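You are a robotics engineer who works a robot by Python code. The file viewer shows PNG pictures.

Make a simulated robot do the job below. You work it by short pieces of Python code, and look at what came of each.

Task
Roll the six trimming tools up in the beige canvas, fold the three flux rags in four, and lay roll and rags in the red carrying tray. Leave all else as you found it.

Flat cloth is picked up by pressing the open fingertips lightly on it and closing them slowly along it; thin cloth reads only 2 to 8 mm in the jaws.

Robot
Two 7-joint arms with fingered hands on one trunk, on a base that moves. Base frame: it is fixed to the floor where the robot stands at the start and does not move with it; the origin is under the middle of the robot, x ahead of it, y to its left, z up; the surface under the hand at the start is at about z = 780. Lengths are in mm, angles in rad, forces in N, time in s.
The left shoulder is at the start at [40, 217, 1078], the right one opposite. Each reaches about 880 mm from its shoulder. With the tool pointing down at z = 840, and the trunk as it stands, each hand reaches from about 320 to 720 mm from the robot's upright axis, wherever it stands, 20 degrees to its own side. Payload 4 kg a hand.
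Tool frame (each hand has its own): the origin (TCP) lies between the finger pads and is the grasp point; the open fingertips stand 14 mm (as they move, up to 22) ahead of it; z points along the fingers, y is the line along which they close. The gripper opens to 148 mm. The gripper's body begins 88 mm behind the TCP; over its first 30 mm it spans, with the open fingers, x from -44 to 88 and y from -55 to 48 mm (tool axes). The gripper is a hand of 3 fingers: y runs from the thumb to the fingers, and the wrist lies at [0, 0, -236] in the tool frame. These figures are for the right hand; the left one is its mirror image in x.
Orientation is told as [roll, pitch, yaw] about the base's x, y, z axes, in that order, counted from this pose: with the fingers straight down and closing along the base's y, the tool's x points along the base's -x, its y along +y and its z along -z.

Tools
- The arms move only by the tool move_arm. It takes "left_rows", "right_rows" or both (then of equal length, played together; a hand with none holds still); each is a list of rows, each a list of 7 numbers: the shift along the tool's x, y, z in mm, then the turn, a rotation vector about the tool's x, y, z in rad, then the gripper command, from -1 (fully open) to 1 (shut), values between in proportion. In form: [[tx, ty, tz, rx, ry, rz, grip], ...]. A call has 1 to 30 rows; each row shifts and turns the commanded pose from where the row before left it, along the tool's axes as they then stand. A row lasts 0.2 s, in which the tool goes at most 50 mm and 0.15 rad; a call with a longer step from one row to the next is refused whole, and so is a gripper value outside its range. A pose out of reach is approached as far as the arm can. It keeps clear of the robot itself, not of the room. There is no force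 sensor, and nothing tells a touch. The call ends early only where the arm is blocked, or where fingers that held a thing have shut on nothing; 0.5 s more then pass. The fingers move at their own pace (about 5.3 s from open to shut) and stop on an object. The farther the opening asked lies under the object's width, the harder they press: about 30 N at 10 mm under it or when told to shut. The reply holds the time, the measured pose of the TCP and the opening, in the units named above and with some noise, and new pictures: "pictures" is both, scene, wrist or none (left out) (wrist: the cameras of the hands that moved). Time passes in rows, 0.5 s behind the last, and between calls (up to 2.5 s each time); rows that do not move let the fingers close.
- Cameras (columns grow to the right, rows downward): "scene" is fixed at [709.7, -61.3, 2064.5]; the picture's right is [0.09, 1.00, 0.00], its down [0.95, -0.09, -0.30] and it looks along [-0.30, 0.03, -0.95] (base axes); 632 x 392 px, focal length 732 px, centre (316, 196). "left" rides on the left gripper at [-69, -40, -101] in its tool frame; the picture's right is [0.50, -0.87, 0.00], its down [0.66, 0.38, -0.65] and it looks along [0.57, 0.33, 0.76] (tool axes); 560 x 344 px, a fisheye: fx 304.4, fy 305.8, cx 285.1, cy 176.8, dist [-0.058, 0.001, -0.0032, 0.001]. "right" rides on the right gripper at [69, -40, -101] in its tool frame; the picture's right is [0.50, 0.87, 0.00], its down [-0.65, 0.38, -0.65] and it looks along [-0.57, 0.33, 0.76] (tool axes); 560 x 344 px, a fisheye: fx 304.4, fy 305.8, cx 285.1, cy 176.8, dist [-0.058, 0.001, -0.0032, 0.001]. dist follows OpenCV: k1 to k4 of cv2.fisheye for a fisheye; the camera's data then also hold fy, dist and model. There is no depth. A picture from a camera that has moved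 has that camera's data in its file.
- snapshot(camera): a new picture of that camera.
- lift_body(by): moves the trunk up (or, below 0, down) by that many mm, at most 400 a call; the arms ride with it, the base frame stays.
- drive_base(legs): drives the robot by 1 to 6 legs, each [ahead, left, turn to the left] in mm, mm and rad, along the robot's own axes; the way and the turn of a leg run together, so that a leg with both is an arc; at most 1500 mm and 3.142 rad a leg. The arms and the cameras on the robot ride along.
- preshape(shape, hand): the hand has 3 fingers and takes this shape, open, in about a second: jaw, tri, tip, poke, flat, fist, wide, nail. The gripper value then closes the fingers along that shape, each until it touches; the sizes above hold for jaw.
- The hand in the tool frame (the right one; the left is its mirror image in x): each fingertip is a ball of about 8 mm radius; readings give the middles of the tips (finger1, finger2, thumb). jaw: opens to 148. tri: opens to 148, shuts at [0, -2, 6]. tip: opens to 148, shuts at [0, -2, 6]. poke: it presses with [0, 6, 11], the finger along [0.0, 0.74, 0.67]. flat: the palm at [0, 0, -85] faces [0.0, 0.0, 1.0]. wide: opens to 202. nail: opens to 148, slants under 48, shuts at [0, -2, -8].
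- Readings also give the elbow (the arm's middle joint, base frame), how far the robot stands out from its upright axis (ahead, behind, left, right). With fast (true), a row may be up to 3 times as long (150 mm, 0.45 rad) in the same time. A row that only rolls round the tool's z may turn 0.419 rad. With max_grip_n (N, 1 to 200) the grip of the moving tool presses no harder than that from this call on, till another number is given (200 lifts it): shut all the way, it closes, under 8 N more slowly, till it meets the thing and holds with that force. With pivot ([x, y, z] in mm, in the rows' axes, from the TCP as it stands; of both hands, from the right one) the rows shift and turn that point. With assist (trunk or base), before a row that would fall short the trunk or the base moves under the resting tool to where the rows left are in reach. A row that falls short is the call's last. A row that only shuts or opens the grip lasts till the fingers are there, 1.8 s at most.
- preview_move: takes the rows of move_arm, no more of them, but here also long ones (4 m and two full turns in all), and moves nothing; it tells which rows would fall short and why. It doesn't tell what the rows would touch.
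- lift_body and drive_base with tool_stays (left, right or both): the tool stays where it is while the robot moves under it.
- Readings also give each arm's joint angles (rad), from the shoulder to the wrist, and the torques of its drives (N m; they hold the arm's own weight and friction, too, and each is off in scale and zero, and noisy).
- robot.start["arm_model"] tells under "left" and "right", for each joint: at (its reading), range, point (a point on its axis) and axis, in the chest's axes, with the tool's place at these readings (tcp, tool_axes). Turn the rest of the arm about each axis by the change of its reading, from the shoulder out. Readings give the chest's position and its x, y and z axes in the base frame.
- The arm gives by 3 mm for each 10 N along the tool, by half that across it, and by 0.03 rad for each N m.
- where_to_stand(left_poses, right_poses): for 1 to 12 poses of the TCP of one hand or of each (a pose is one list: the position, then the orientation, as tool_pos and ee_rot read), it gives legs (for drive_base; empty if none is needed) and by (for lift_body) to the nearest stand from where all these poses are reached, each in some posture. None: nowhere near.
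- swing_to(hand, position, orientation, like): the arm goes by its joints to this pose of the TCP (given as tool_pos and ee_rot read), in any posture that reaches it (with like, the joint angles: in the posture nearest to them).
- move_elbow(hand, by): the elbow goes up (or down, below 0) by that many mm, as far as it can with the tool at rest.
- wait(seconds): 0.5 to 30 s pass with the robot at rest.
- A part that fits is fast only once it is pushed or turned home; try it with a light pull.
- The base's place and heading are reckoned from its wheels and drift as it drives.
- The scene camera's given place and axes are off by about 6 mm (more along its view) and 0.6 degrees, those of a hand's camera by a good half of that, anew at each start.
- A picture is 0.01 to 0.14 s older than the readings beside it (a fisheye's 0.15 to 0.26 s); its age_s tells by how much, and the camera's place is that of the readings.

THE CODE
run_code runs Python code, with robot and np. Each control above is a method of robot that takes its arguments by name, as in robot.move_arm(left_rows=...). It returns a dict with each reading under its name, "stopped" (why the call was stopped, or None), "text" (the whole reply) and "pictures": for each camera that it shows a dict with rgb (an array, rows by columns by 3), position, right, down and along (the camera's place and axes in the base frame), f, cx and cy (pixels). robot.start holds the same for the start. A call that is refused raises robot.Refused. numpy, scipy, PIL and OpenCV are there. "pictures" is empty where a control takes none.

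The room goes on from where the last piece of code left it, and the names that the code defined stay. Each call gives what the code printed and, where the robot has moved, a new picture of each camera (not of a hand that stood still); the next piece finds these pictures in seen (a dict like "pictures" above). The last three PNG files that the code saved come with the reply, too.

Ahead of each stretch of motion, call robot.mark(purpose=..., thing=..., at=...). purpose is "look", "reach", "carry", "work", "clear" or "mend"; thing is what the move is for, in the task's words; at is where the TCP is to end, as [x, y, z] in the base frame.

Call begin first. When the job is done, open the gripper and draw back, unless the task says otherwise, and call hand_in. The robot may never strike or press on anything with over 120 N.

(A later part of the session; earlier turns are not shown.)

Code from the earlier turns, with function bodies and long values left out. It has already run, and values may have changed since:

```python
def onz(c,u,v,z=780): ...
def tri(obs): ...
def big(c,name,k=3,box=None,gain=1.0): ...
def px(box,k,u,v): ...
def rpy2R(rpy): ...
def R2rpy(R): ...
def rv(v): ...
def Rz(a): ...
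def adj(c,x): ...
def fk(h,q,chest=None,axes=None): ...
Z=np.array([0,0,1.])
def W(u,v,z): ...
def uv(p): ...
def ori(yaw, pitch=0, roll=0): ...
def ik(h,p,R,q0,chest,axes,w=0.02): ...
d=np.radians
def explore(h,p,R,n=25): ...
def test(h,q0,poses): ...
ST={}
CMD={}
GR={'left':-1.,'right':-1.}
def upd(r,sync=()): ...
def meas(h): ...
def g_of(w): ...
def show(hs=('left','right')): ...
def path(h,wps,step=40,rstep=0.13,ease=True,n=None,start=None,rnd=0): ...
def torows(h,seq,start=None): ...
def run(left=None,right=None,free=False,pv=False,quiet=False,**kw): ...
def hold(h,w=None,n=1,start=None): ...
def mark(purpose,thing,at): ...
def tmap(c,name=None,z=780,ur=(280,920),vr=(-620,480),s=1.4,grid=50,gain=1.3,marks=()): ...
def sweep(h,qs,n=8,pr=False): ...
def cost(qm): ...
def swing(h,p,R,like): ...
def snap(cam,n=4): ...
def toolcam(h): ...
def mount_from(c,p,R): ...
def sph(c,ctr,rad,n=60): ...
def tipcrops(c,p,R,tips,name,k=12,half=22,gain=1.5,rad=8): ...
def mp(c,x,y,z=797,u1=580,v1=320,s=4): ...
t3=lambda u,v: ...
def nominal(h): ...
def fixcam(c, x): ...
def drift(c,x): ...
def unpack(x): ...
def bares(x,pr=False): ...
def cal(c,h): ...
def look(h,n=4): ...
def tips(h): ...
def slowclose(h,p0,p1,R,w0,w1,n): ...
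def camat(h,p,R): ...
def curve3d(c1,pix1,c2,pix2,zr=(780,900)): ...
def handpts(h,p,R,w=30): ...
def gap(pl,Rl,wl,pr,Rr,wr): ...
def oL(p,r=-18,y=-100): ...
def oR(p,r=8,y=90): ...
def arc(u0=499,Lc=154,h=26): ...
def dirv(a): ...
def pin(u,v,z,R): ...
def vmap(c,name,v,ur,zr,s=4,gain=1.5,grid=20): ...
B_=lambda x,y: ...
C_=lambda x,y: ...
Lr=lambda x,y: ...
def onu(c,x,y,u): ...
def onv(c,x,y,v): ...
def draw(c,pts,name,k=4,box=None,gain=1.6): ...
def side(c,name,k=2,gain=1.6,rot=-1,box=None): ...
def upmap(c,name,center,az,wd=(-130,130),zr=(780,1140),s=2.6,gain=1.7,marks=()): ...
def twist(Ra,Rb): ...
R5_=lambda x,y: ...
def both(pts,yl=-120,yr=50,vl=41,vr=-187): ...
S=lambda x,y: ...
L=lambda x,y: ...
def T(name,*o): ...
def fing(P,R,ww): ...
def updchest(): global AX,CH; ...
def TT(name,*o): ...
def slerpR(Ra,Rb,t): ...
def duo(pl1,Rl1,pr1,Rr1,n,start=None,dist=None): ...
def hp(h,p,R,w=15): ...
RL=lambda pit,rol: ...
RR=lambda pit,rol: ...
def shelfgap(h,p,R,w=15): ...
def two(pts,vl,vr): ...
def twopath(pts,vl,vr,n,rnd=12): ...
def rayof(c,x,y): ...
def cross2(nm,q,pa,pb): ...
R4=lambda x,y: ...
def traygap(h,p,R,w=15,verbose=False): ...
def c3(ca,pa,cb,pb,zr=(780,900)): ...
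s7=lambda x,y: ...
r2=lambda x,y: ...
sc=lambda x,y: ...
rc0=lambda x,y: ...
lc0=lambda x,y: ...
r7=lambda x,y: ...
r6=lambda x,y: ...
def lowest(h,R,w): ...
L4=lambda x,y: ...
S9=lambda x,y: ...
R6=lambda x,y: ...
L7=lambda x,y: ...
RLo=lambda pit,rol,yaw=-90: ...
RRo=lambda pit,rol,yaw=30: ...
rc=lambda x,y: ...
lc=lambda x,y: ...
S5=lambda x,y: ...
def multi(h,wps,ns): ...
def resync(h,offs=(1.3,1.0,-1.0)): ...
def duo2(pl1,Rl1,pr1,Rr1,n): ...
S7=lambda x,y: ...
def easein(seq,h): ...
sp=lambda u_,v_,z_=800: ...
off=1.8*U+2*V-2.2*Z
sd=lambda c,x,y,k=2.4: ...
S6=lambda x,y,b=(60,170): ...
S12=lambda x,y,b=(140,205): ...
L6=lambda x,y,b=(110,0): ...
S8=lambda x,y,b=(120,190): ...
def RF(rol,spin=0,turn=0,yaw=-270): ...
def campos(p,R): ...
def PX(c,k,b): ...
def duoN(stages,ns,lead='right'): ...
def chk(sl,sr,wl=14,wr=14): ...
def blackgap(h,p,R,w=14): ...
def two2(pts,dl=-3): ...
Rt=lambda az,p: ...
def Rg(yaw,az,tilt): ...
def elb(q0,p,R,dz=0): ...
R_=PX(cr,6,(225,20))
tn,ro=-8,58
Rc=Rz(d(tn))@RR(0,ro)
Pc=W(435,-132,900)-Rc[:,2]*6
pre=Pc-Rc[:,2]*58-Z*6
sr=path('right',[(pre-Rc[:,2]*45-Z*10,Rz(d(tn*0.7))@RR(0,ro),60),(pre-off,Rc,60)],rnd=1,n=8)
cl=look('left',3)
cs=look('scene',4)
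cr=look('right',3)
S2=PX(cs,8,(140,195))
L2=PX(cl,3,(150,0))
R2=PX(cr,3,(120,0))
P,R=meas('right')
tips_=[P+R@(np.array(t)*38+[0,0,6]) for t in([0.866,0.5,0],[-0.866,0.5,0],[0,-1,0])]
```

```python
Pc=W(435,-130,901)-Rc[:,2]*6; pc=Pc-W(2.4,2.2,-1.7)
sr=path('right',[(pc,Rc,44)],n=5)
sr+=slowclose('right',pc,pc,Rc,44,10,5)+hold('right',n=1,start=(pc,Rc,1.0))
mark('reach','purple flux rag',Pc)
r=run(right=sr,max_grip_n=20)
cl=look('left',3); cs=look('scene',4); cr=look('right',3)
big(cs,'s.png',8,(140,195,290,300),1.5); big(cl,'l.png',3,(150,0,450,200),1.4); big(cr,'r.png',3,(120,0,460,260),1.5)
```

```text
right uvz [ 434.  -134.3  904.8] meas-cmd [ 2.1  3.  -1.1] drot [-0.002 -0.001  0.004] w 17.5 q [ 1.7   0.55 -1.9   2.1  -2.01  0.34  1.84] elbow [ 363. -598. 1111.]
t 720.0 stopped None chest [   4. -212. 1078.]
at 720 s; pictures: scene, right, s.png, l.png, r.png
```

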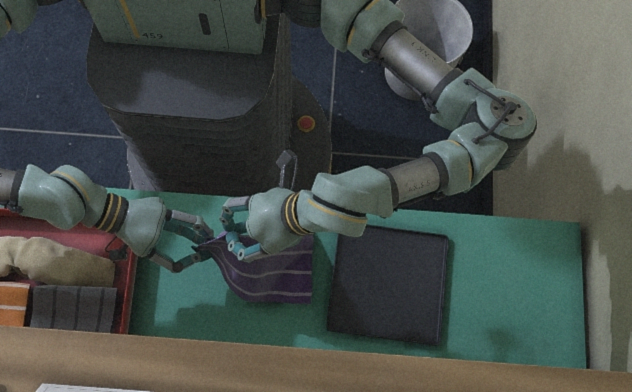

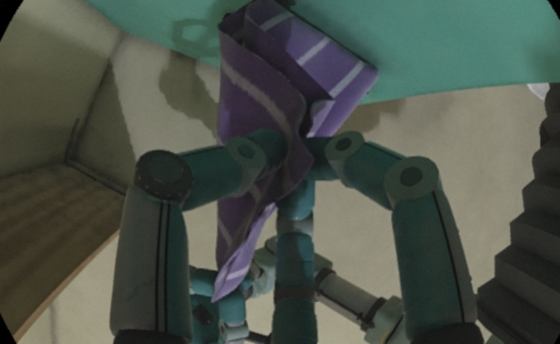

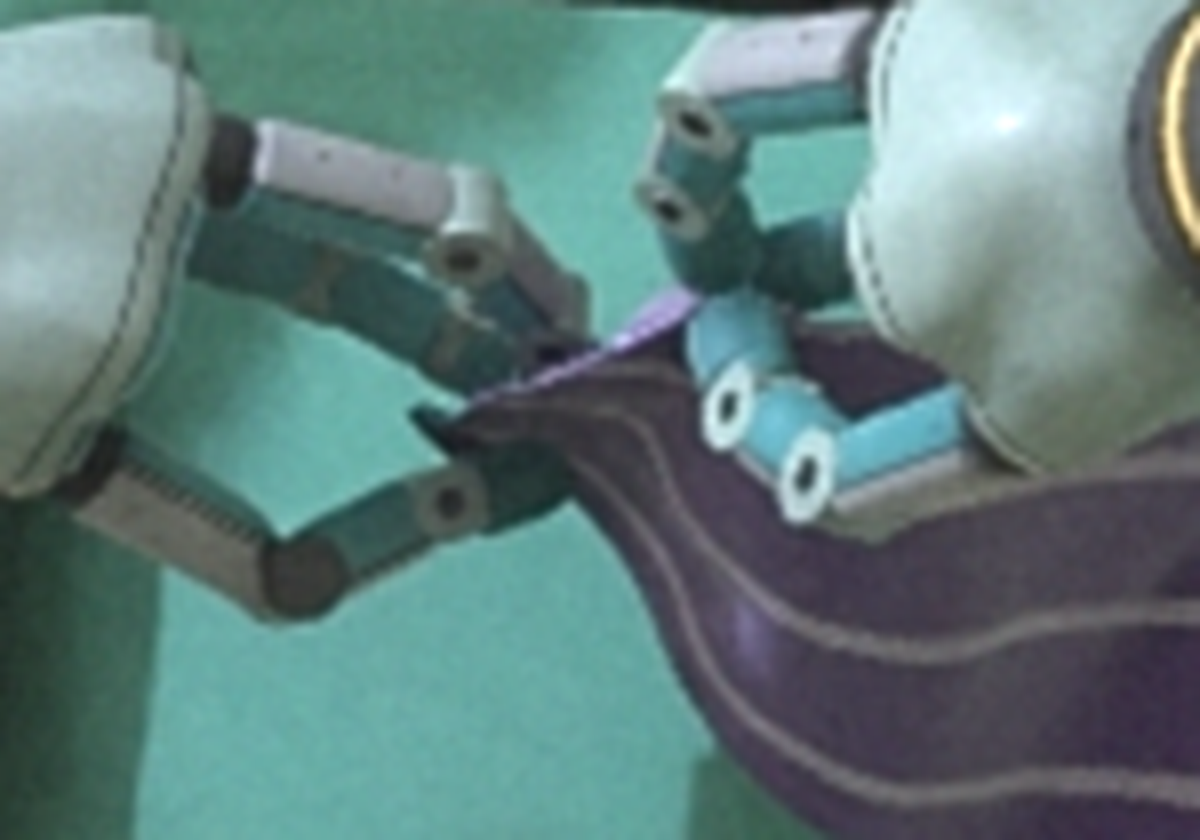

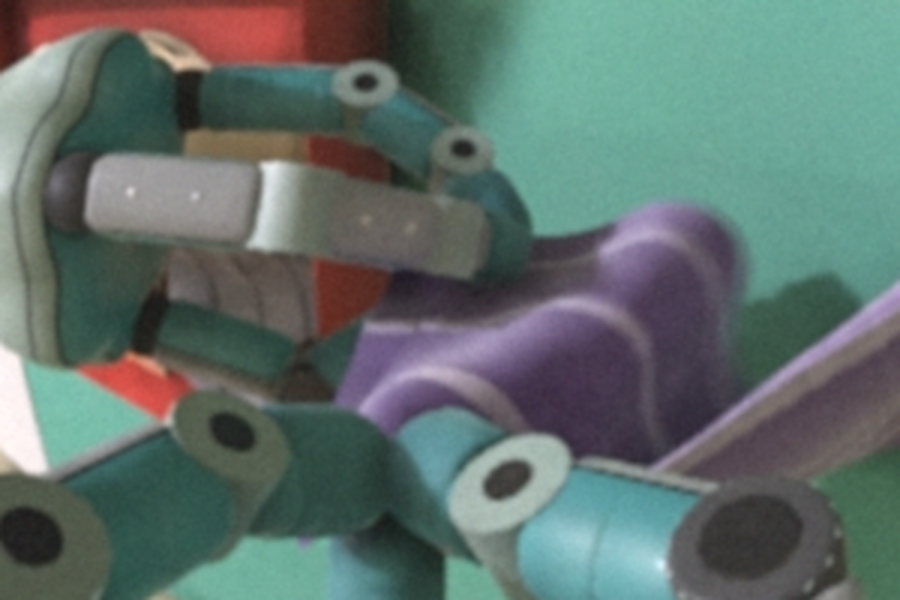

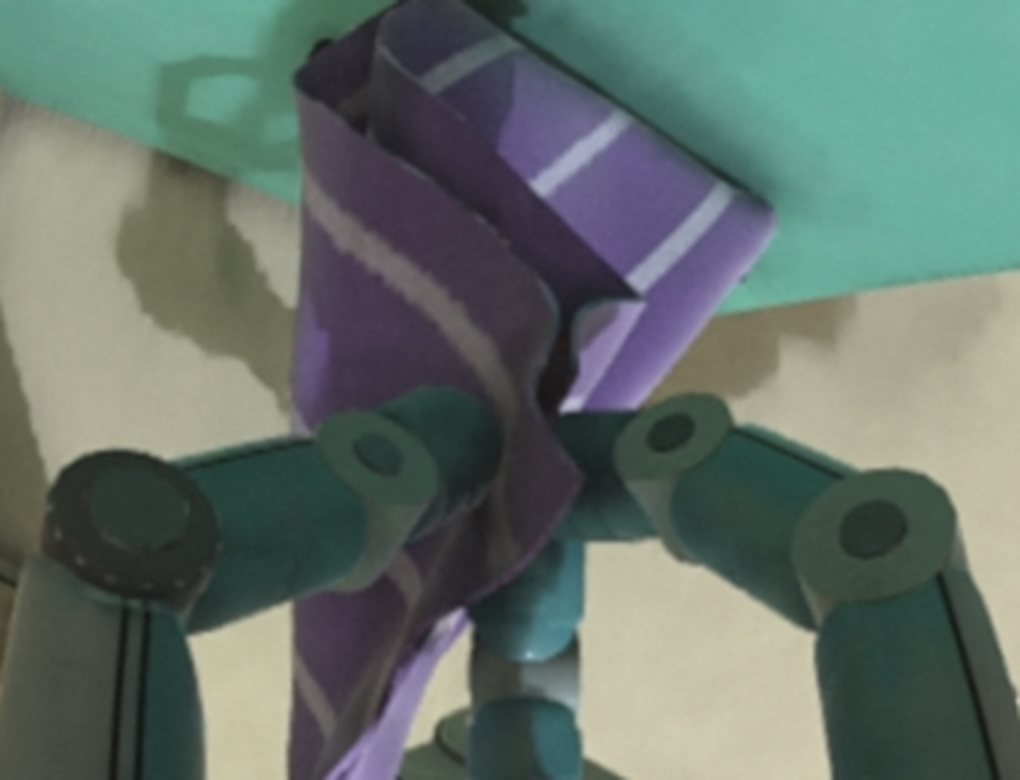

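```python
def ball(h): p,R=meas(h); return p+6*R[:,2]
print(np.round(uv(ball('left'))),np.round(uv(ball('right'))),np.linalg.norm(ball('left')-ball('right')))
vl,vr=-310,-419
st=[(W(434,-92,1045),RL(0,-43),W(438,-168,970),Rz(d(-4))@RR(0,40)),
    (W(445,-130,1112),RL(4,-45),W(447,-236,1090),RR(4,14)),
    (W(462,-220,1134),RL(10,-45),W(462,-329,1135),RR(10,5)),
    (W(490,vl,1133),RL(20,-45),W(490,vr,1136),RR(20,4))]
sl,sr=duoN(st,[4,6,5,5],lead='left')
chk(sl,sr,15,17)
pts=[(532,1134,31,-45,4),(574,1107,43,-45,4),(602,1080,47,-45,4),(611,1062,47,-45,4),(597,1041,44,-45,4),(551,1001,34,-45,4),(476,972,20,-42,4),(440,936,10,-40,4),(424,904,4,-38,4),(470,904,2,-38,4),(522,903,0,-38,4),(569,879,0,-38,4),(594,849,-2,-38,4)]
A,B=two2(pts)
for p,a,b in zip(pts,A,B): print(p,'shelf',shelfgap('left',*a,15),shelfgap('right',*b,17),'tray',traygap('left',*a,15),traygap('right',*b,17),'gap',gap(*a,15,*b,17)[0])
test('left',ST['left_joint angles'],[(str(i),)+s[:2] for i,s in enumerate(sl)][::3]+[(str(p[:3]),)+a for p,a in zip(pts,A)])
test('right',ST['right_joint angles'],[(str(i),)+s[:2] for i,s in enumerate(sr)][::2]+[(str(p[:3]),)+a for p,a in zip(pts,B)])
```

```text
[429. -86. 995.] [ 435. -129.  902.] 102.82663461033134
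dist [102, 102, 102, 102, 101, 101, 102, 102, 102, 102, 103, 103, 103, 104, 104, 104, 104, 104, 104, 105, 105, 105]
gap 38.7 shelf 78 78 tray 237 65 low 982 888
left 22 max step 18.9 0.035
right 22 max step 23.4 0.08
every row is in reach

(532, 1134, 31, -45, 4) shelf 47 47 tray (277, 1106) (306, 1115) gap 35.0
(574, 1107, 43, -45, 4) shelf 29 18 tray (244, 1073) (267, 1087) gap 30.5
(602, 1080, 47, -45, 4) shelf 41 20 tray (215, 1044) (234, 1060) gap 28.6
(611, 1062, 47, -45, 4) shelf 54 32 tray (197, 1026) (215, 1042) gap 28.6
(597, 1041, 44, -45, 4) shelf 75 49 tray (178, 1007) (197, 1021) gap 30.0
(551, 1001, 34, -45, 4) shelf 119 92 tray (143, 972) (177, 981) gap 34.1
(476, 972, 20, -42, 4) shelf 157 146 tray (119, 945) (151, 954) gap 36.9
(440, 936, 10, -40, 4) shelf 158 149 tray (85, 910) (102, 919) gap 38.6
(424, 904, 4, -38, 4) shelf 159 144 tray (55, 879) (66, 887) gap 38.9
(470, 904, 2, -38, 4) shelf 110 90 tray (55, 879) (95, 888) gap 39.3
(522, 903, 0, -38, 4) shelf 63 33 tray (55, 878) (113, 887) gap 39.8
(569, 879, 0, -38, 4) shelf 58 11 tray (32, 854) (61, 863) gap 39.8
(594, 849, -2, -38, 4) shelf 81 29 tray (6, 824) (23, 833) gap 40.2
0                      [ 1.65  0.95 -1.31  1.98  2.5  -1.46  0.43] err 0.0 0.0 elbow [ 275.  286. 1102.] wrist [ 429.   67. 1184.]
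3                      [ 1.69  0.93 -1.29  1.94  2.56 -1.48  0.44] err 0.0 0.0 elbow [ 279.  281. 1114.] wrist [ 433.   68. 1208.]
6                      [ 1.75  0.89 -1.28  1.9   2.58 -1.48  0.48] err 0.0 0.0 elbow [ 287.  271. 1130.] wrist [ 432.   58. 1238.]
9                      [ 1.81  0.83 -1.27  1.87  2.58 -1.47  0.54] err 0.0 0.0 elbow [ 296.  257. 1150.] wrist [ 430.   42. 1268.]
12                     [ 1.86  0.73 -1.28  1.85  2.48 -1.4   0.63] err 0.0 0.0 elbow [ 316.  228. 1170.] wrist [ 426.   -0. 1286.]
15                     [ 1.91  0.6  -1.31  1.83  2.34 -1.32  0.74] err 0.0 0.0 elbow [ 337.  188. 1190.] wrist [ 422.  -56. 1297.]
18                     [ 1.93  0.47 -1.35  1.81  2.12 -1.24  0.89] err 0.0 0.0 elbow [ 354.  144. 1204.] wrist [ 414. -114. 1294.]
21                     [ 1.95  0.37 -1.38  1.78  1.98 -1.21  0.99] err 0.0 0.0 elbow [ 362.  111. 1214.] wrist [ 409. -153. 1290.]
(532, 1134, 31)        [ 1.95  0.34 -1.43  1.79  1.73 -1.2   1.14] err 0.0 0.0 elbow [ 366.  102. 1212.] wrist [ 411. -167. 1274.]
(574, 1107, 43)        [ 1.87  0.3  -1.48  1.82  1.39 -1.27  1.36] err 0.0 0.0 elbow [ 379.   87. 1187.] wrist [ 413. -188. 1226.]
(602, 1080, 47)        [ 1.8   0.28 -1.51  1.79  1.23 -1.27  1.4 ] err 0.0 0.0 elbow [ 388.   78. 1162.] wrist [ 430. -196. 1191.]
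(611, 1062, 47)        [ 1.76  0.28 -1.52  1.77  1.18 -1.24  1.39] err 0.0 0.0 elbow [ 391.   78. 1147.] wrist [ 439. -196. 1173.]
(597, 1041, 44)        [ 1.73  0.3  -1.52  1.82  1.19 -1.22  1.38] err 0.0 0.0 elbow [ 392.   85. 1137.] wrist [ 433. -190. 1158.]
(551, 1001, 34)        [ 1.69  0.36 -1.53  1.92  1.27 -1.14  1.31] err 0.0 0.0 elbow [ 389.  106. 1120.] wrist [ 419. -172. 1136.]
(476, 972, 20)         [ 1.7   0.39 -1.54  2.03  1.52 -1.1   1.19] err 0.0 0.0 elbow [ 385.  117. 1123.] wrist [ 395. -162. 1134.]
(440, 936, 10)         [ 1.64  0.39 -1.55  2.02  1.67 -1.08  1.03] err 0.0 0.0 elbow [ 387.  118. 1103.] wrist [ 399. -161. 1111.]
(424, 904, 4)          [ 1.59  0.38 -1.57  1.99  1.76 -1.08  0.92] err 0.0 0.0 elbow [ 389.  114. 1084.] wrist [ 408. -165. 1086.]
(470, 904, 2)          [ 1.55  0.36 -1.52  1.78  1.94 -1.13  0.68] err 0.0 0.0 elbow [ 392.  105. 1072.] wrist [ 462. -165. 1087.]
(522, 903, 0)          [ 1.52  0.3  -1.46  1.51  2.1  -1.23  0.45] err 0.0 0.0 elbow [ 397.   84. 1061.] wrist [ 522. -165. 1086.]
(569, 879, 0)          [ 1.46  0.22 -1.43  1.26  2.16 -1.29  0.26] err 0.0 0.0 elbow [ 400.   57. 1042.] wrist [ 569. -165. 1062.]
(594, 849, -2)         [ 1.41  0.14 -1.39  1.03  2.22 -1.36  0.1 ] err 0.0 0.0 elbow [ 401.   28. 1024.] wrist [ 602. -165. 1032.]
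0                      [ 1.76  0.56 -1.94  2.09 -1.85  0.32  1.72] err 0.0 0.0 elbow [ 359. -596. 1130.] wrist [ 406. -335. 1043.]
2                      [ 1.83  0.56 -1.87  2.06 -1.56  0.55  1.4 ] err 0.0 0.0 elbow [ 354. -595. 1155.] wrist [ 416. -330. 1092.]
4                      [ 1.94  0.53 -1.82  1.98 -1.39  0.82  1.18] err 0.0 0.0 elbow [ 348. -585. 1192.] wrist [ 427. -321. 1151.]
6                      [ 2.07  0.5  -1.82  1.91 -1.33  1.05  1.04] err 0.0 0.0 elbow [ 333. -577. 1234.] wrist [ 429. -316. 1209.]
8                      [ 2.2   0.46 -1.84  1.81 -1.29  1.28  0.89] err 0.0 0.0 elbow [ 316. -562. 1274.] wrist [ 430. -307. 1266.]
10                     [ 2.32  0.4  -1.88  1.69 -1.29  1.51  0.72] err 0.0 0.0 elbow [ 298. -541. 1310.] wrist [ 431. -295. 1315.]
12                     [ 2.39  0.43 -1.93  1.67 -1.33  1.6   0.63] err 0.0 0.0 elbow [ 279. -553. 1324.] wrist [ 427. -316. 1338.]
14                     [ 2.46  0.46 -1.98  1.66 -1.37  1.67  0.53] err 0.0 0.0 elbow [ 261. -565. 1335.] wrist [ 423. -338. 1357.]
16                     [ 2.5   0.52 -2.02  1.67 -1.43  1.69  0.48] err 0.0 0.0 elbow [ 245. -583. 1337.] wrist [ 419. -366. 1365.]
18                     [ 2.53  0.6  -2.06  1.71 -1.49  1.66  0.46] err 0.0 0.0 elbow [ 231. -610. 1330.] wrist [ 414. -400. 1362.]
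20                     [ 2.54  0.66 -2.08  1.74 -1.54  1.63  0.44] err 0.0 0.0 elbow [ 220. -631. 1322.] wrist [ 410. -429. 1358.]
(532, 1134, 31)        [ 2.51  0.7  -2.07  1.8  -1.7   1.45  0.59] err 0.0 0.0 elbow [ 225. -640. 1310.] wrist [ 411. -433. 1336.]
(574, 1107, 43)        [ 2.41  0.73 -2.07  1.91 -1.99  1.27  0.87] err 0.0 0.0 elbow [ 241. -651. 1285.] wrist [ 413. -431. 1279.]
(602, 1080, 47)        [ 2.32  0.73 -2.09  1.92 -2.15  1.2   0.99] err 0.0 0.0 elbow [ 259. -650. 1266.] wrist [ 430. -430. 1240.]
(611, 1062, 47)        [ 2.28  0.72 -2.09  1.91 -2.19  1.17  1.02] err 0.0 0.0 elbow [ 268. -649. 1257.] wrist [ 439. -430. 1222.]
(597, 1041, 44)        [ 2.26  0.74 -2.1   1.95 -2.17  1.18  1.03] err 0.0 0.0 elbow [ 268. -652. 1252.] wrist [ 433. -431. 1210.]
(551, 1001, 34)        [ 2.26  0.76 -2.12  2.02 -2.05  1.23  0.97] err 0.0 0.0 elbow [ 265. -660. 1247.] wrist [ 419. -433. 1196.]
(476, 972, 20)         [ 2.28  0.8  -2.12  2.12 -1.85  1.34  0.87] err 0.0 0.0 elbow [ 254. -670. 1246.] wrist [ 395. -434. 1193.]
(440, 936, 10)         [ 2.23  0.8  -2.13  2.13 -1.75  1.37  0.82] err 0.0 0.0 elbow [ 263. -670. 1233.] wrist [ 399. -435. 1168.]
(424, 904, 4)          [ 2.16  0.79 -2.15  2.12 -1.71  1.37  0.79] err 0.0 0.0 elbow [ 275. -668. 1218.] wrist [ 408. -435. 1139.]
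(470, 904, 2)          [ 2.11  0.72 -2.15  1.9  -1.64  1.4   0.61] err 0.0 0.0 elbow [ 296. -648. 1214.] wrist [ 462. -435. 1139.]
(522, 903, 0)          [ 2.04  0.62 -2.14  1.63 -1.57  1.46  0.41] err 0.0 0.0 elbow [ 322. -619. 1206.] wrist [ 522. -435. 1138.]
(569, 879, 0)          [ 1.94  0.54 -2.14  1.41 -1.54  1.46  0.28] err 0.0 0.0 elbow [ 348. -592. 1183.] wrist [ 569. -435. 1114.]
(594, 849, -2)         [ 1.85  0.46 -2.14  1.21 -1.51  1.49  0.16] err 0.0 0.0 elbow [ 367. -567. 1157.] wrist [ 602. -435. 1084.]
at 720 s; pictures: scene
```

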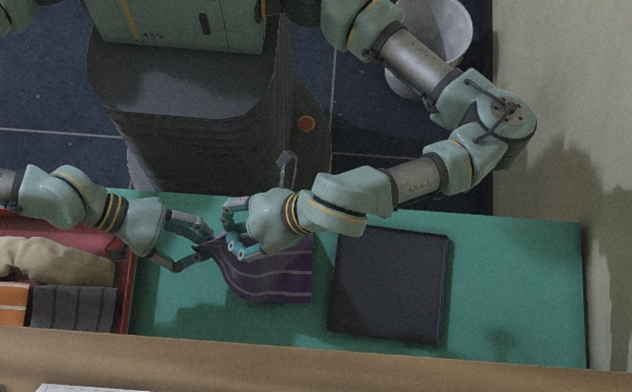

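```python
vl,vr=-312,-422
st=[(W(434,-92,1045),RL(0,-43),W(438,-168,970),Rz(d(-4))@RR(0,40)),
    (W(445,-130,1112),RL(4,-45),W(447,-236,1090),RR(4,15)),
    (W(462,-220,1134),RL(10,-45),W(462,-330,1135),RR(10,8)),
    (W(490,vl,1133),RL(20,-45),W(490,vr,1136),RR(20,8))]
sl,sr=duoN(st,[4,6,6,6],lead='left')
chk(sl,sr,15,17)
mark('carry','purple flux rag',st[-1][2])
r=run(left=sl,right=sr,max_grip_n=20)
```

```text
dist [102, 102, 102, 102, 101, 101, 102, 102, 102, 102, 103, 103, 104, 104, 104, 105, 105, 105, 105, 105, 105, 105, 105, 105]
gap 40.1 shelf 78 78 tray 237 65 low 982 888
left 24 max step 16.0 0.029
right 24 max step 23.4 0.08
every row is in reach

left uvz [ 490.7 -311.5 1134.8] meas-cmd [0.7 0.5 1.8] drot [-0.009  0.006 -0.006] w 13.0 q [ 1.96  0.39 -1.37  1.8   1.99 -1.2   0.99] elbow [ 362.  113. 1215.]
right uvz [ 490.1 -422.5 1133.4] meas-cmd [ 0.1 -0.5 -2.6] drot [ 0.003 -0.002 -0.001] w 17.3 q [ 2.58  0.71 -2.13  1.77 -1.48  1.54  0.46] elbow [ 207. -648. 1318.]
t 725.8 stopped None chest [   4. -214. 1077.]
at 726 s; pictures: scene, right, left
```

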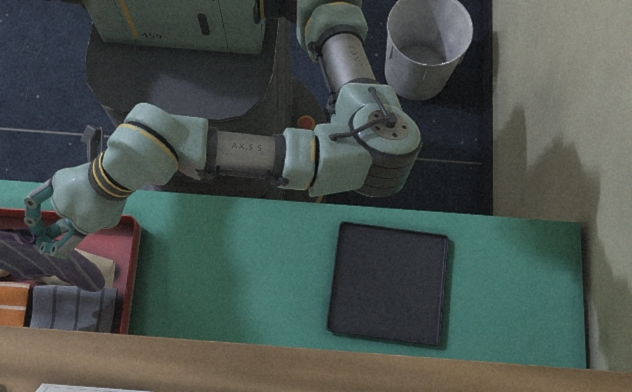

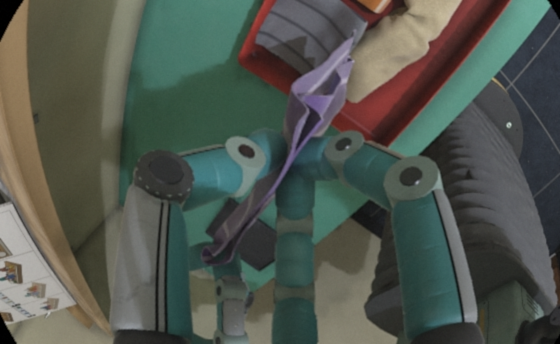

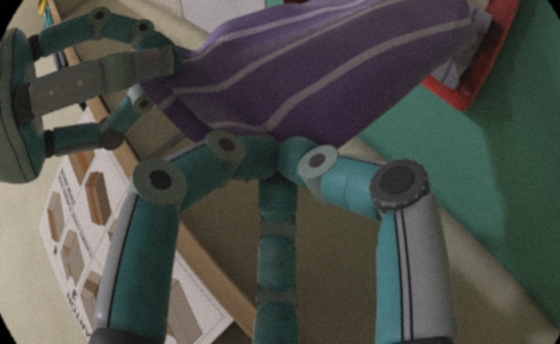

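```python
cl=look('left',3); cs=look('scene',4); cr=look('right',3)
big(cs,'s.png',6,(0,180,180,340),1.5); big(cl,'l.png',2,None,1.4); big(cr,'r.png',2,None,1.5)
```

```text
at 726 s; pictures: s.png, l.png, r.png
```

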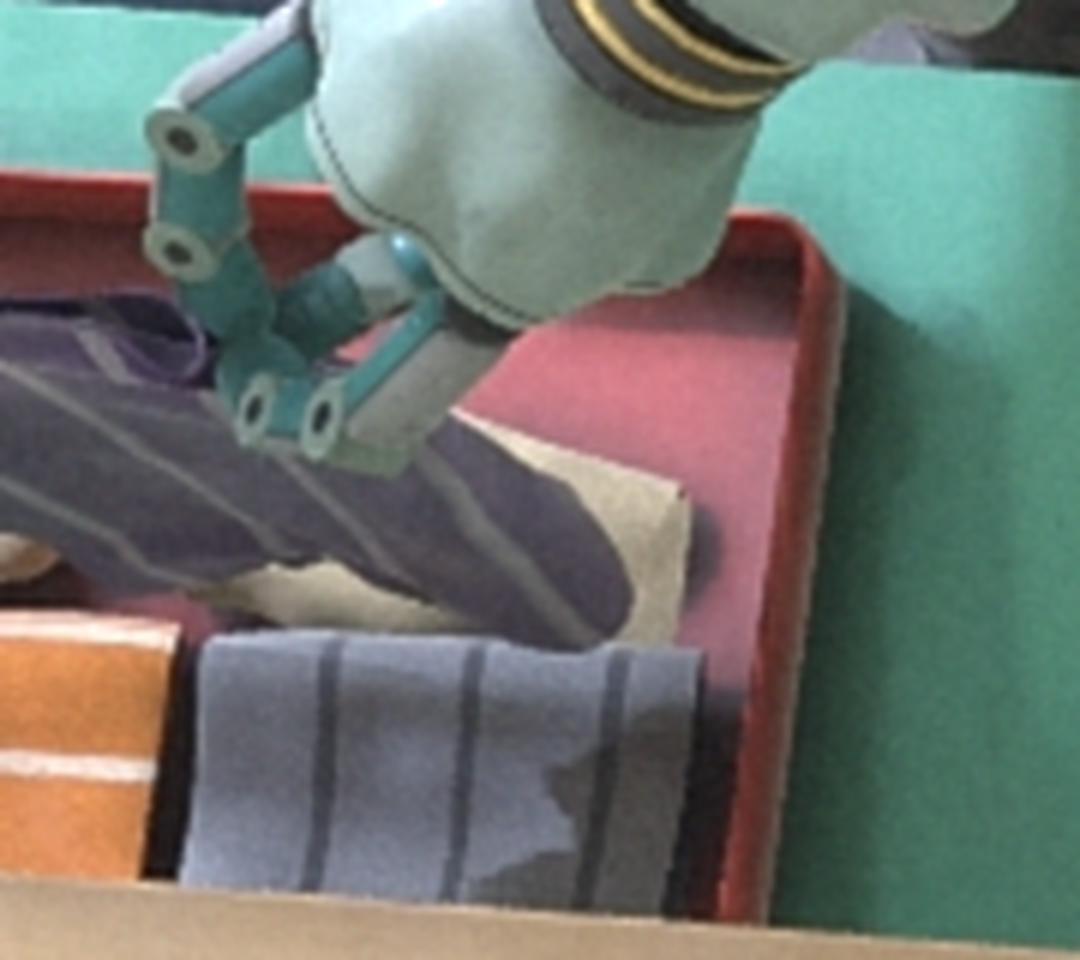

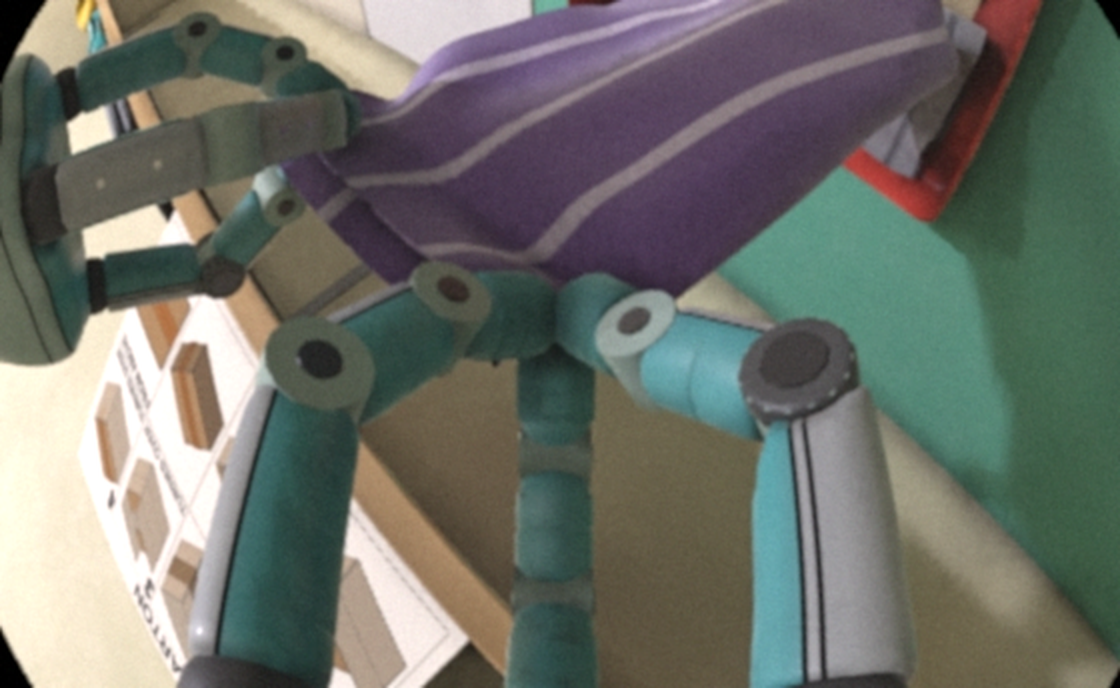

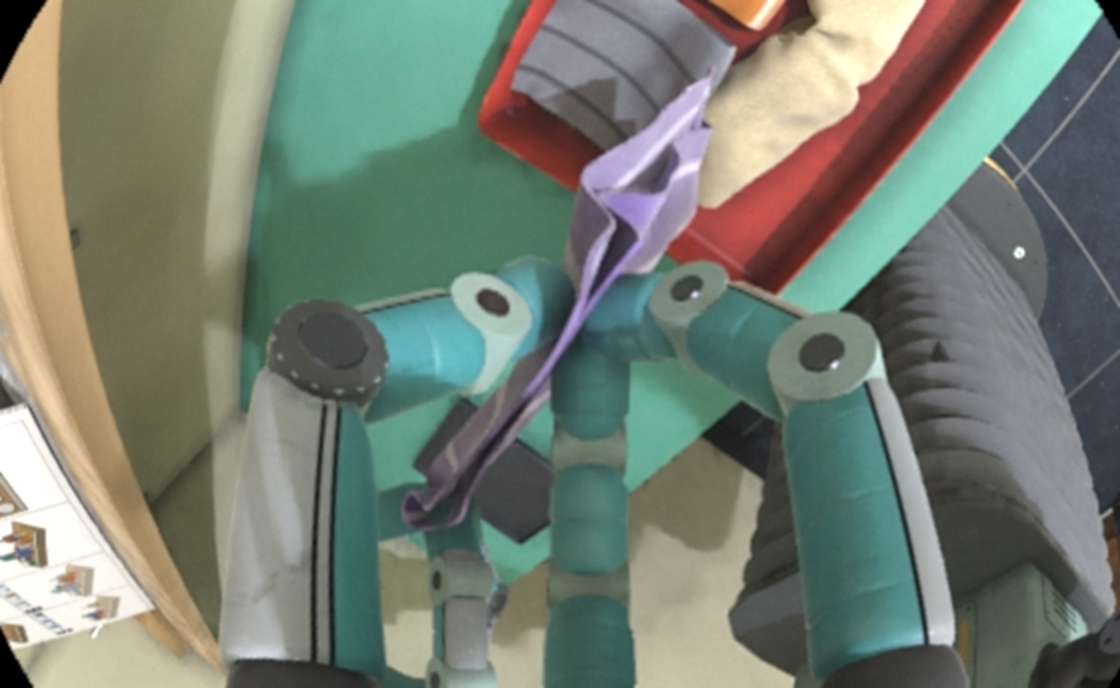

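```python
S3=PX(cs,6,(0,180))
TT('far corner',S3(190,597),rc(712,70))
for z in(890,875,860): print(z,'far c',np.round(uv(onz(*rc(712,70),z))),'near c',np.round(uv(onz(*rc(711,130),z))),'loop',np.round(uv(onz(*S3(630,600),z))),np.round(uv(onz(*lc(957,65),z))), 's3',np.round(uv(onz(*S3(595,643),z))))
TT('loop',S3(630,600),lc(957,65))
TT('grey nr corner',S3(200,645),rc(738,50))
TT('grey far left',lc(920,178),rc(513,88))
big(cr,'r.png',6,(270,15,390,150),1.3)
tmap(cr,'s.png',z=800,ur=(430,680),vr=(-480,-250),s=3.5,grid=25,gain=1.3)
```

```text
far corner [ 506.2 -420.8  868.4] [4.8 4.8]
890 far c [ 510. -427.  890.] near c [ 490. -396.  890.] loop [ 497. -292.  890.] [ 497. -295.  890.] s3 [ 510. -300.  890.]
875 far c [ 510. -424.  875.] near c [ 490. -391.  875.] loop [ 495. -297.  875.] [ 503. -297.  875.] s3 [ 507. -304.  875.]
860 far c [ 511. -420.  860.] near c [ 490. -387.  860.] loop [ 492. -301.  860.] [ 509. -299.  860.] s3 [ 504. -309.  860.]
loop [ 497.2 -294.3  887.9] [1.4 1.4]
grey nr corner [ 506.3 -434.1  817.3] [0. 0.]
grey far left [ 641.1 -296.5  783.8] [0. 0.]
at 726 s; pictures: r.png, s.png
```

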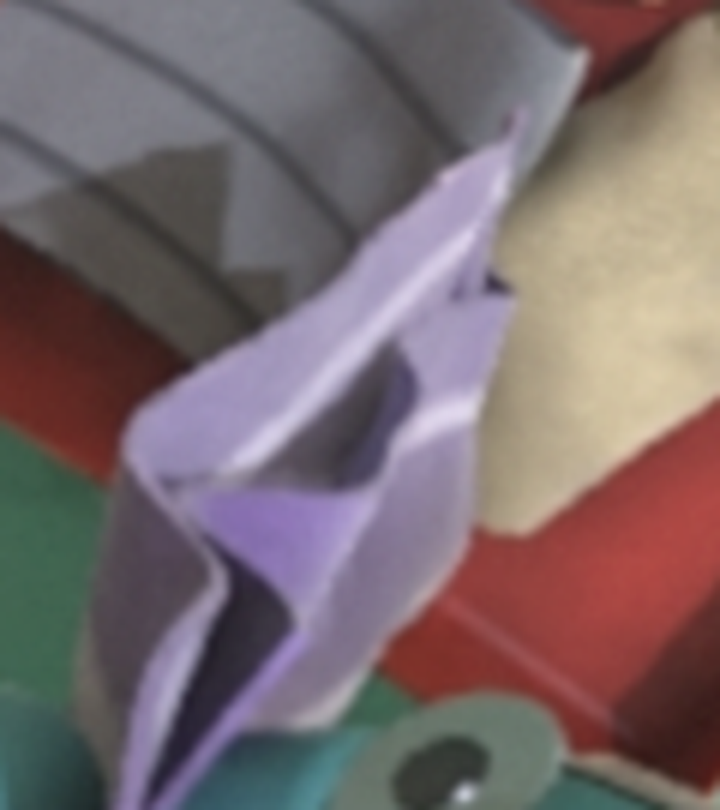

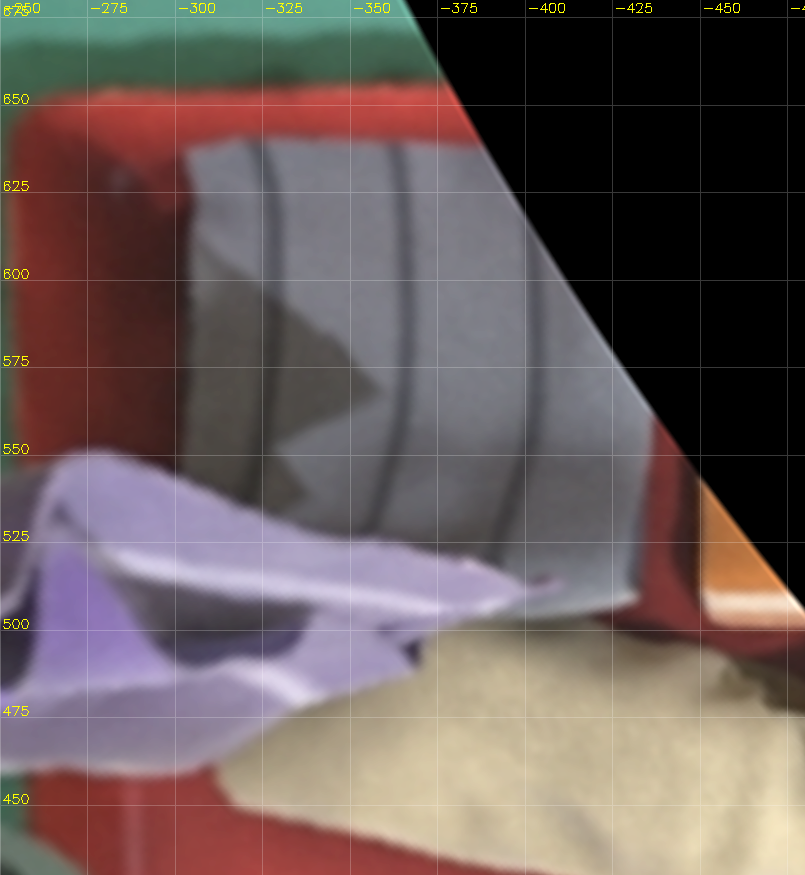

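```python
vl,vr=-316,-427
pts=[(532,1130,32,-45,10),(571,1104,45,-45,11),(598,1078,49,-45,11),(608,1060,49,-45,11),(596,1039,44,-45,10),(551,999,34,-44,9),(478,969,20,-42,8),(442,934,10,-40,8),(426,902,4,-38,8)]
A,B=two2(pts,dl=-7)
ns=[3,3,2,2,2,3,4,3,2]
sl=easein(multi('left',A,ns),'left'); sr=easein(multi('right',B,ns),'right')
chk(sl,sr,13,17)
print([shelfgap('right',*s[:2],17) for s in sr]); print([shelfgap('left',*s[:2],13) for s in sl])
```

```text
dist [105, 106, 106, 107, 107, 107, 107, 107, 108, 108, 108, 107, 107, 107, 107, 107, 107, 107, 107, 107, 107, 107, 107, 107, 107]
gap 28.5 shelf 38 21 tray 51 64 low 873 885
left 25 max step 20.1 0.076
right 25 max step 20.1 0.076
every row is in reach

[74, 68, 57, 48, 39, 31, 24, 21, 26, 31, 39, 47, 58, 70, 84, 98, 111, 123, 136, 148, 150, 148, 147, 144, 142]
[75, 69, 59, 50, 43, 39, 38, 42, 50, 56, 64, 72, 81, 94, 108, 122, 134, 145, 151, 155, 157, 157, 158, 159, 160]
at 726 s; pictures: scene
```

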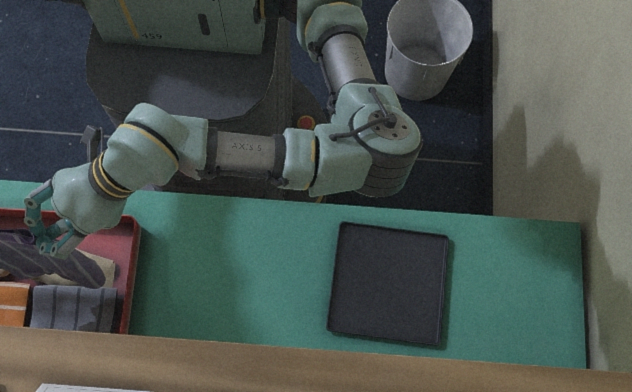

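```python
vl,vr=-316,-425.5
pts=[(532,1128,32,-45,10),(569,1101,45,-45,11),(596,1076,49,-45,11),(607,1059,49,-45,11),(596,1039,44,-45,10),(551,999,34,-44,9),(478,969,20,-42,8),(442,934,10,-40,8),(426,902,4,-38,8)]
A,B=two2(pts,dl=-7)
sl=easein(multi('left',A,ns),'left'); sr=easein(multi('right',B,ns),'right')
chk(sl,sr,13,17)
mark('work','purple flux rag',B[-1][0])
r=run(left=sl,right=sr,max_grip_n=20)
```

```text
dist [105, 105, 105, 105, 105, 106, 106, 106, 106, 106, 106, 106, 106, 106, 106, 105, 105, 105, 105, 105, 105, 105, 105, 105, 105]
gap 27.0 shelf 41 24 tray 51 64 low 873 885
left 25 max step 20.1 0.076
right 25 max step 20.1 0.076
every row is in reach

STOPPED stopped in row 20 (left hand): the held thing left the tool; the commanded pose is now the measured one clock: 730.6
left_tool_pos: [435.5, -389.8, 968.2]
left_ee_rot: [0.817, -0.101, -2.667]
left_grip_width: 0.0
left_shape: jaw
left_fingertips: [[-7.9, 5.8, 5.0], [7.9, 4.3, 3.0], [-0.3, -2.2, 4.8]]
left_joint angles: [1.745, 0.387, -1.609, 2.019, 1.436, -1.031, 1.23]
left_joint torques: [16.76, 0.86, 7.52, -1.5, -0.09, 0.52, -0.02]
left_elbow: [398.0, 50.0, 1139.0]
right_tool_pos: [418.1, -499.6, 971.9]
right_ee_rot: [-0.402, -0.147, 1.409]
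right_grip_width: 16.6
right_shape: jaw
right_fingertips: [[5.0, 3.7, 0.8], [-5.3, 4.1, 1.7], [0.1, -12.1, 3.8]]
right_joint angles: [2.316, 0.833, -2.18, 2
left uvz [ 492.7 -314.5  968.2] meas-cmd [66.7  1.5 73.2] drot [-0.119 -0.224  0.209] w 0.0 q [ 1.74  0.39 -1.61  2.02  1.44 -1.03  1.23] elbow [ 385.  114. 1139.]
right uvz [ 493.2 -425.6  971.9] meas-cmd [67.2 -0.1 69.9] drot [-0.046 -0.326 -0.047] w 16.6 q [ 2.32  0.83 -2.18  2.12 -1.83  1.21  0.91] elbow [ 244. -684. 1246.]
t 730.6 stopped stopped in row 20 (left hand): the held thing left the tool; the commanded pose is now the measured one chest [   4. -214. 1079.]
at 731 s; pictures: scene, right, left
```

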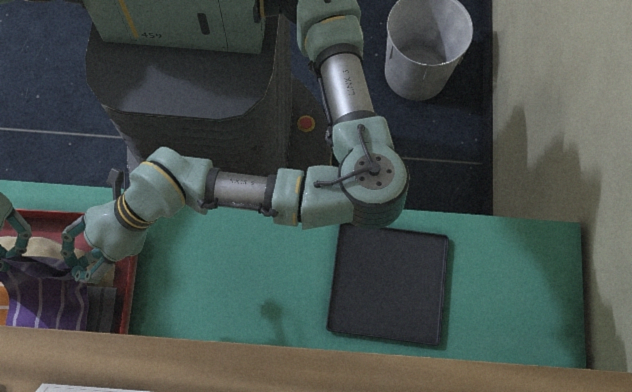

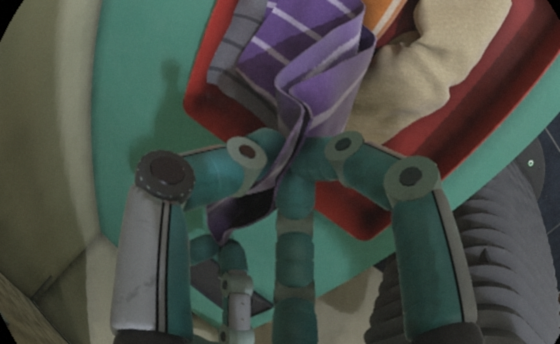

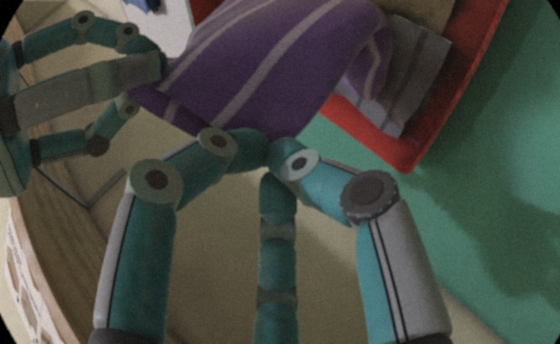

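```python
cl=look('left',3); cs=look('scene',4); cr=look('right',3)
big(cs,'s.png',6,(0,180,180,340),1.5); big(cl,'l.png',2,None,1.4); big(cr,'r.png',2,None,1.5)
```

```text
at 731 s; pictures: s.png, l.png, r.png
```

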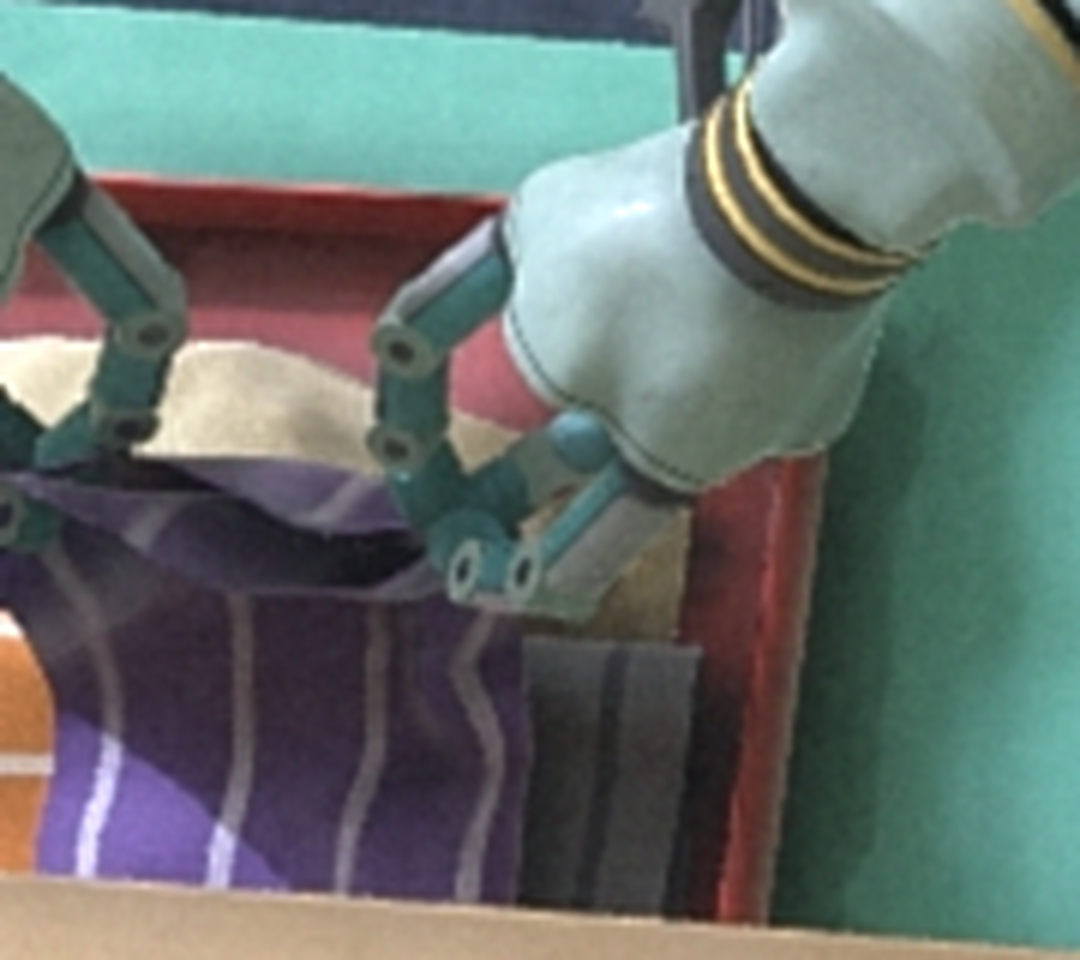

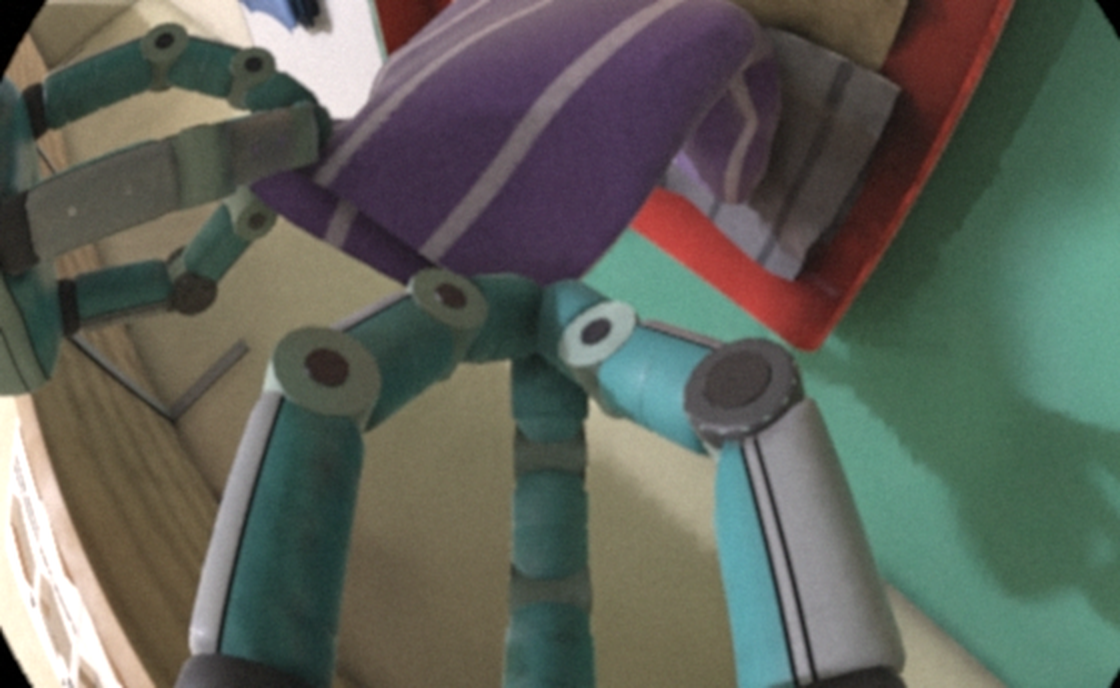

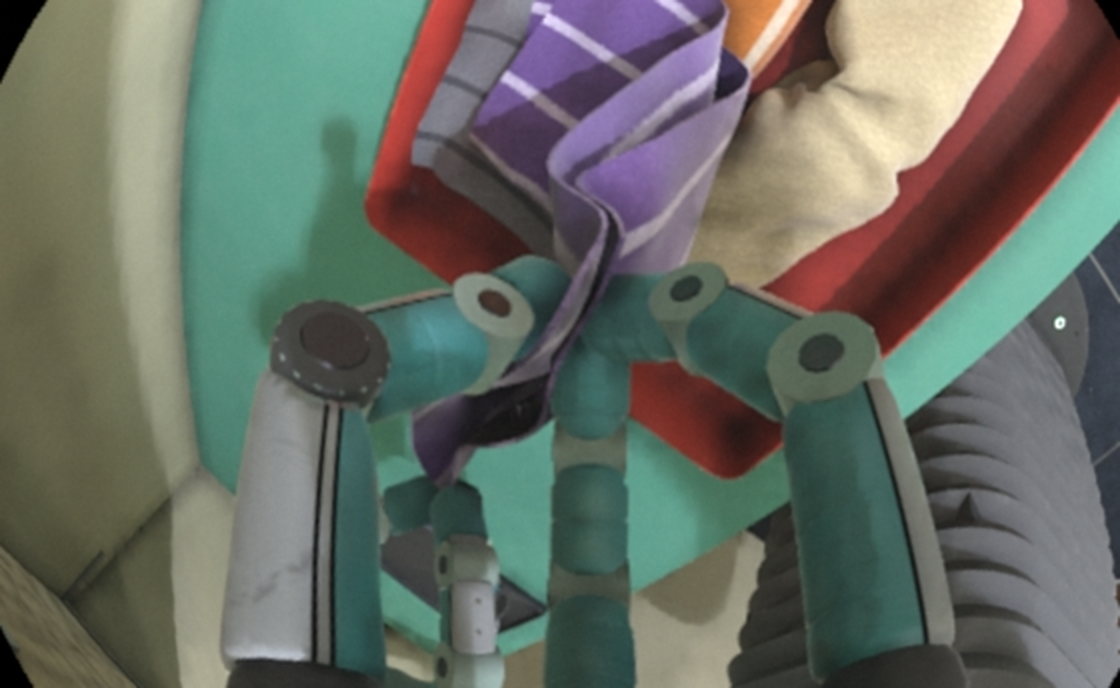

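```python
cl=look('left',4); cs=look('scene',5); cr=look('right',4)
big(cs,'s.png',10,(0,235,115,330),1.7); big(cl,'l.png',4,(100,0,400,200),1.7); big(cr,'r.png',5,(180,60,380,290),1.7)
print(GR, np.round(uv(CMD['left'][0])), np.round(uv(CMD['right'][0])))
for h in('left','right'):
    p,R=meas(h); print(h,np.round(uv(p),1),np.round(uv(R[:,2]),2), ST[h+'_grip_width'])
```

```text
{'left': 1.0, 'right': 1.0} [ 493. -314.  968.] [ 493. -426.  972.]
left [ 492.7 -314.5  968.2] [ 0.38 -0.63 -0.68] 0.0
right [ 493.2 -425.6  971.9] [ 0.39  0.13 -0.91] 16.6
at 731 s; pictures: s.png, l.png, r.png
```

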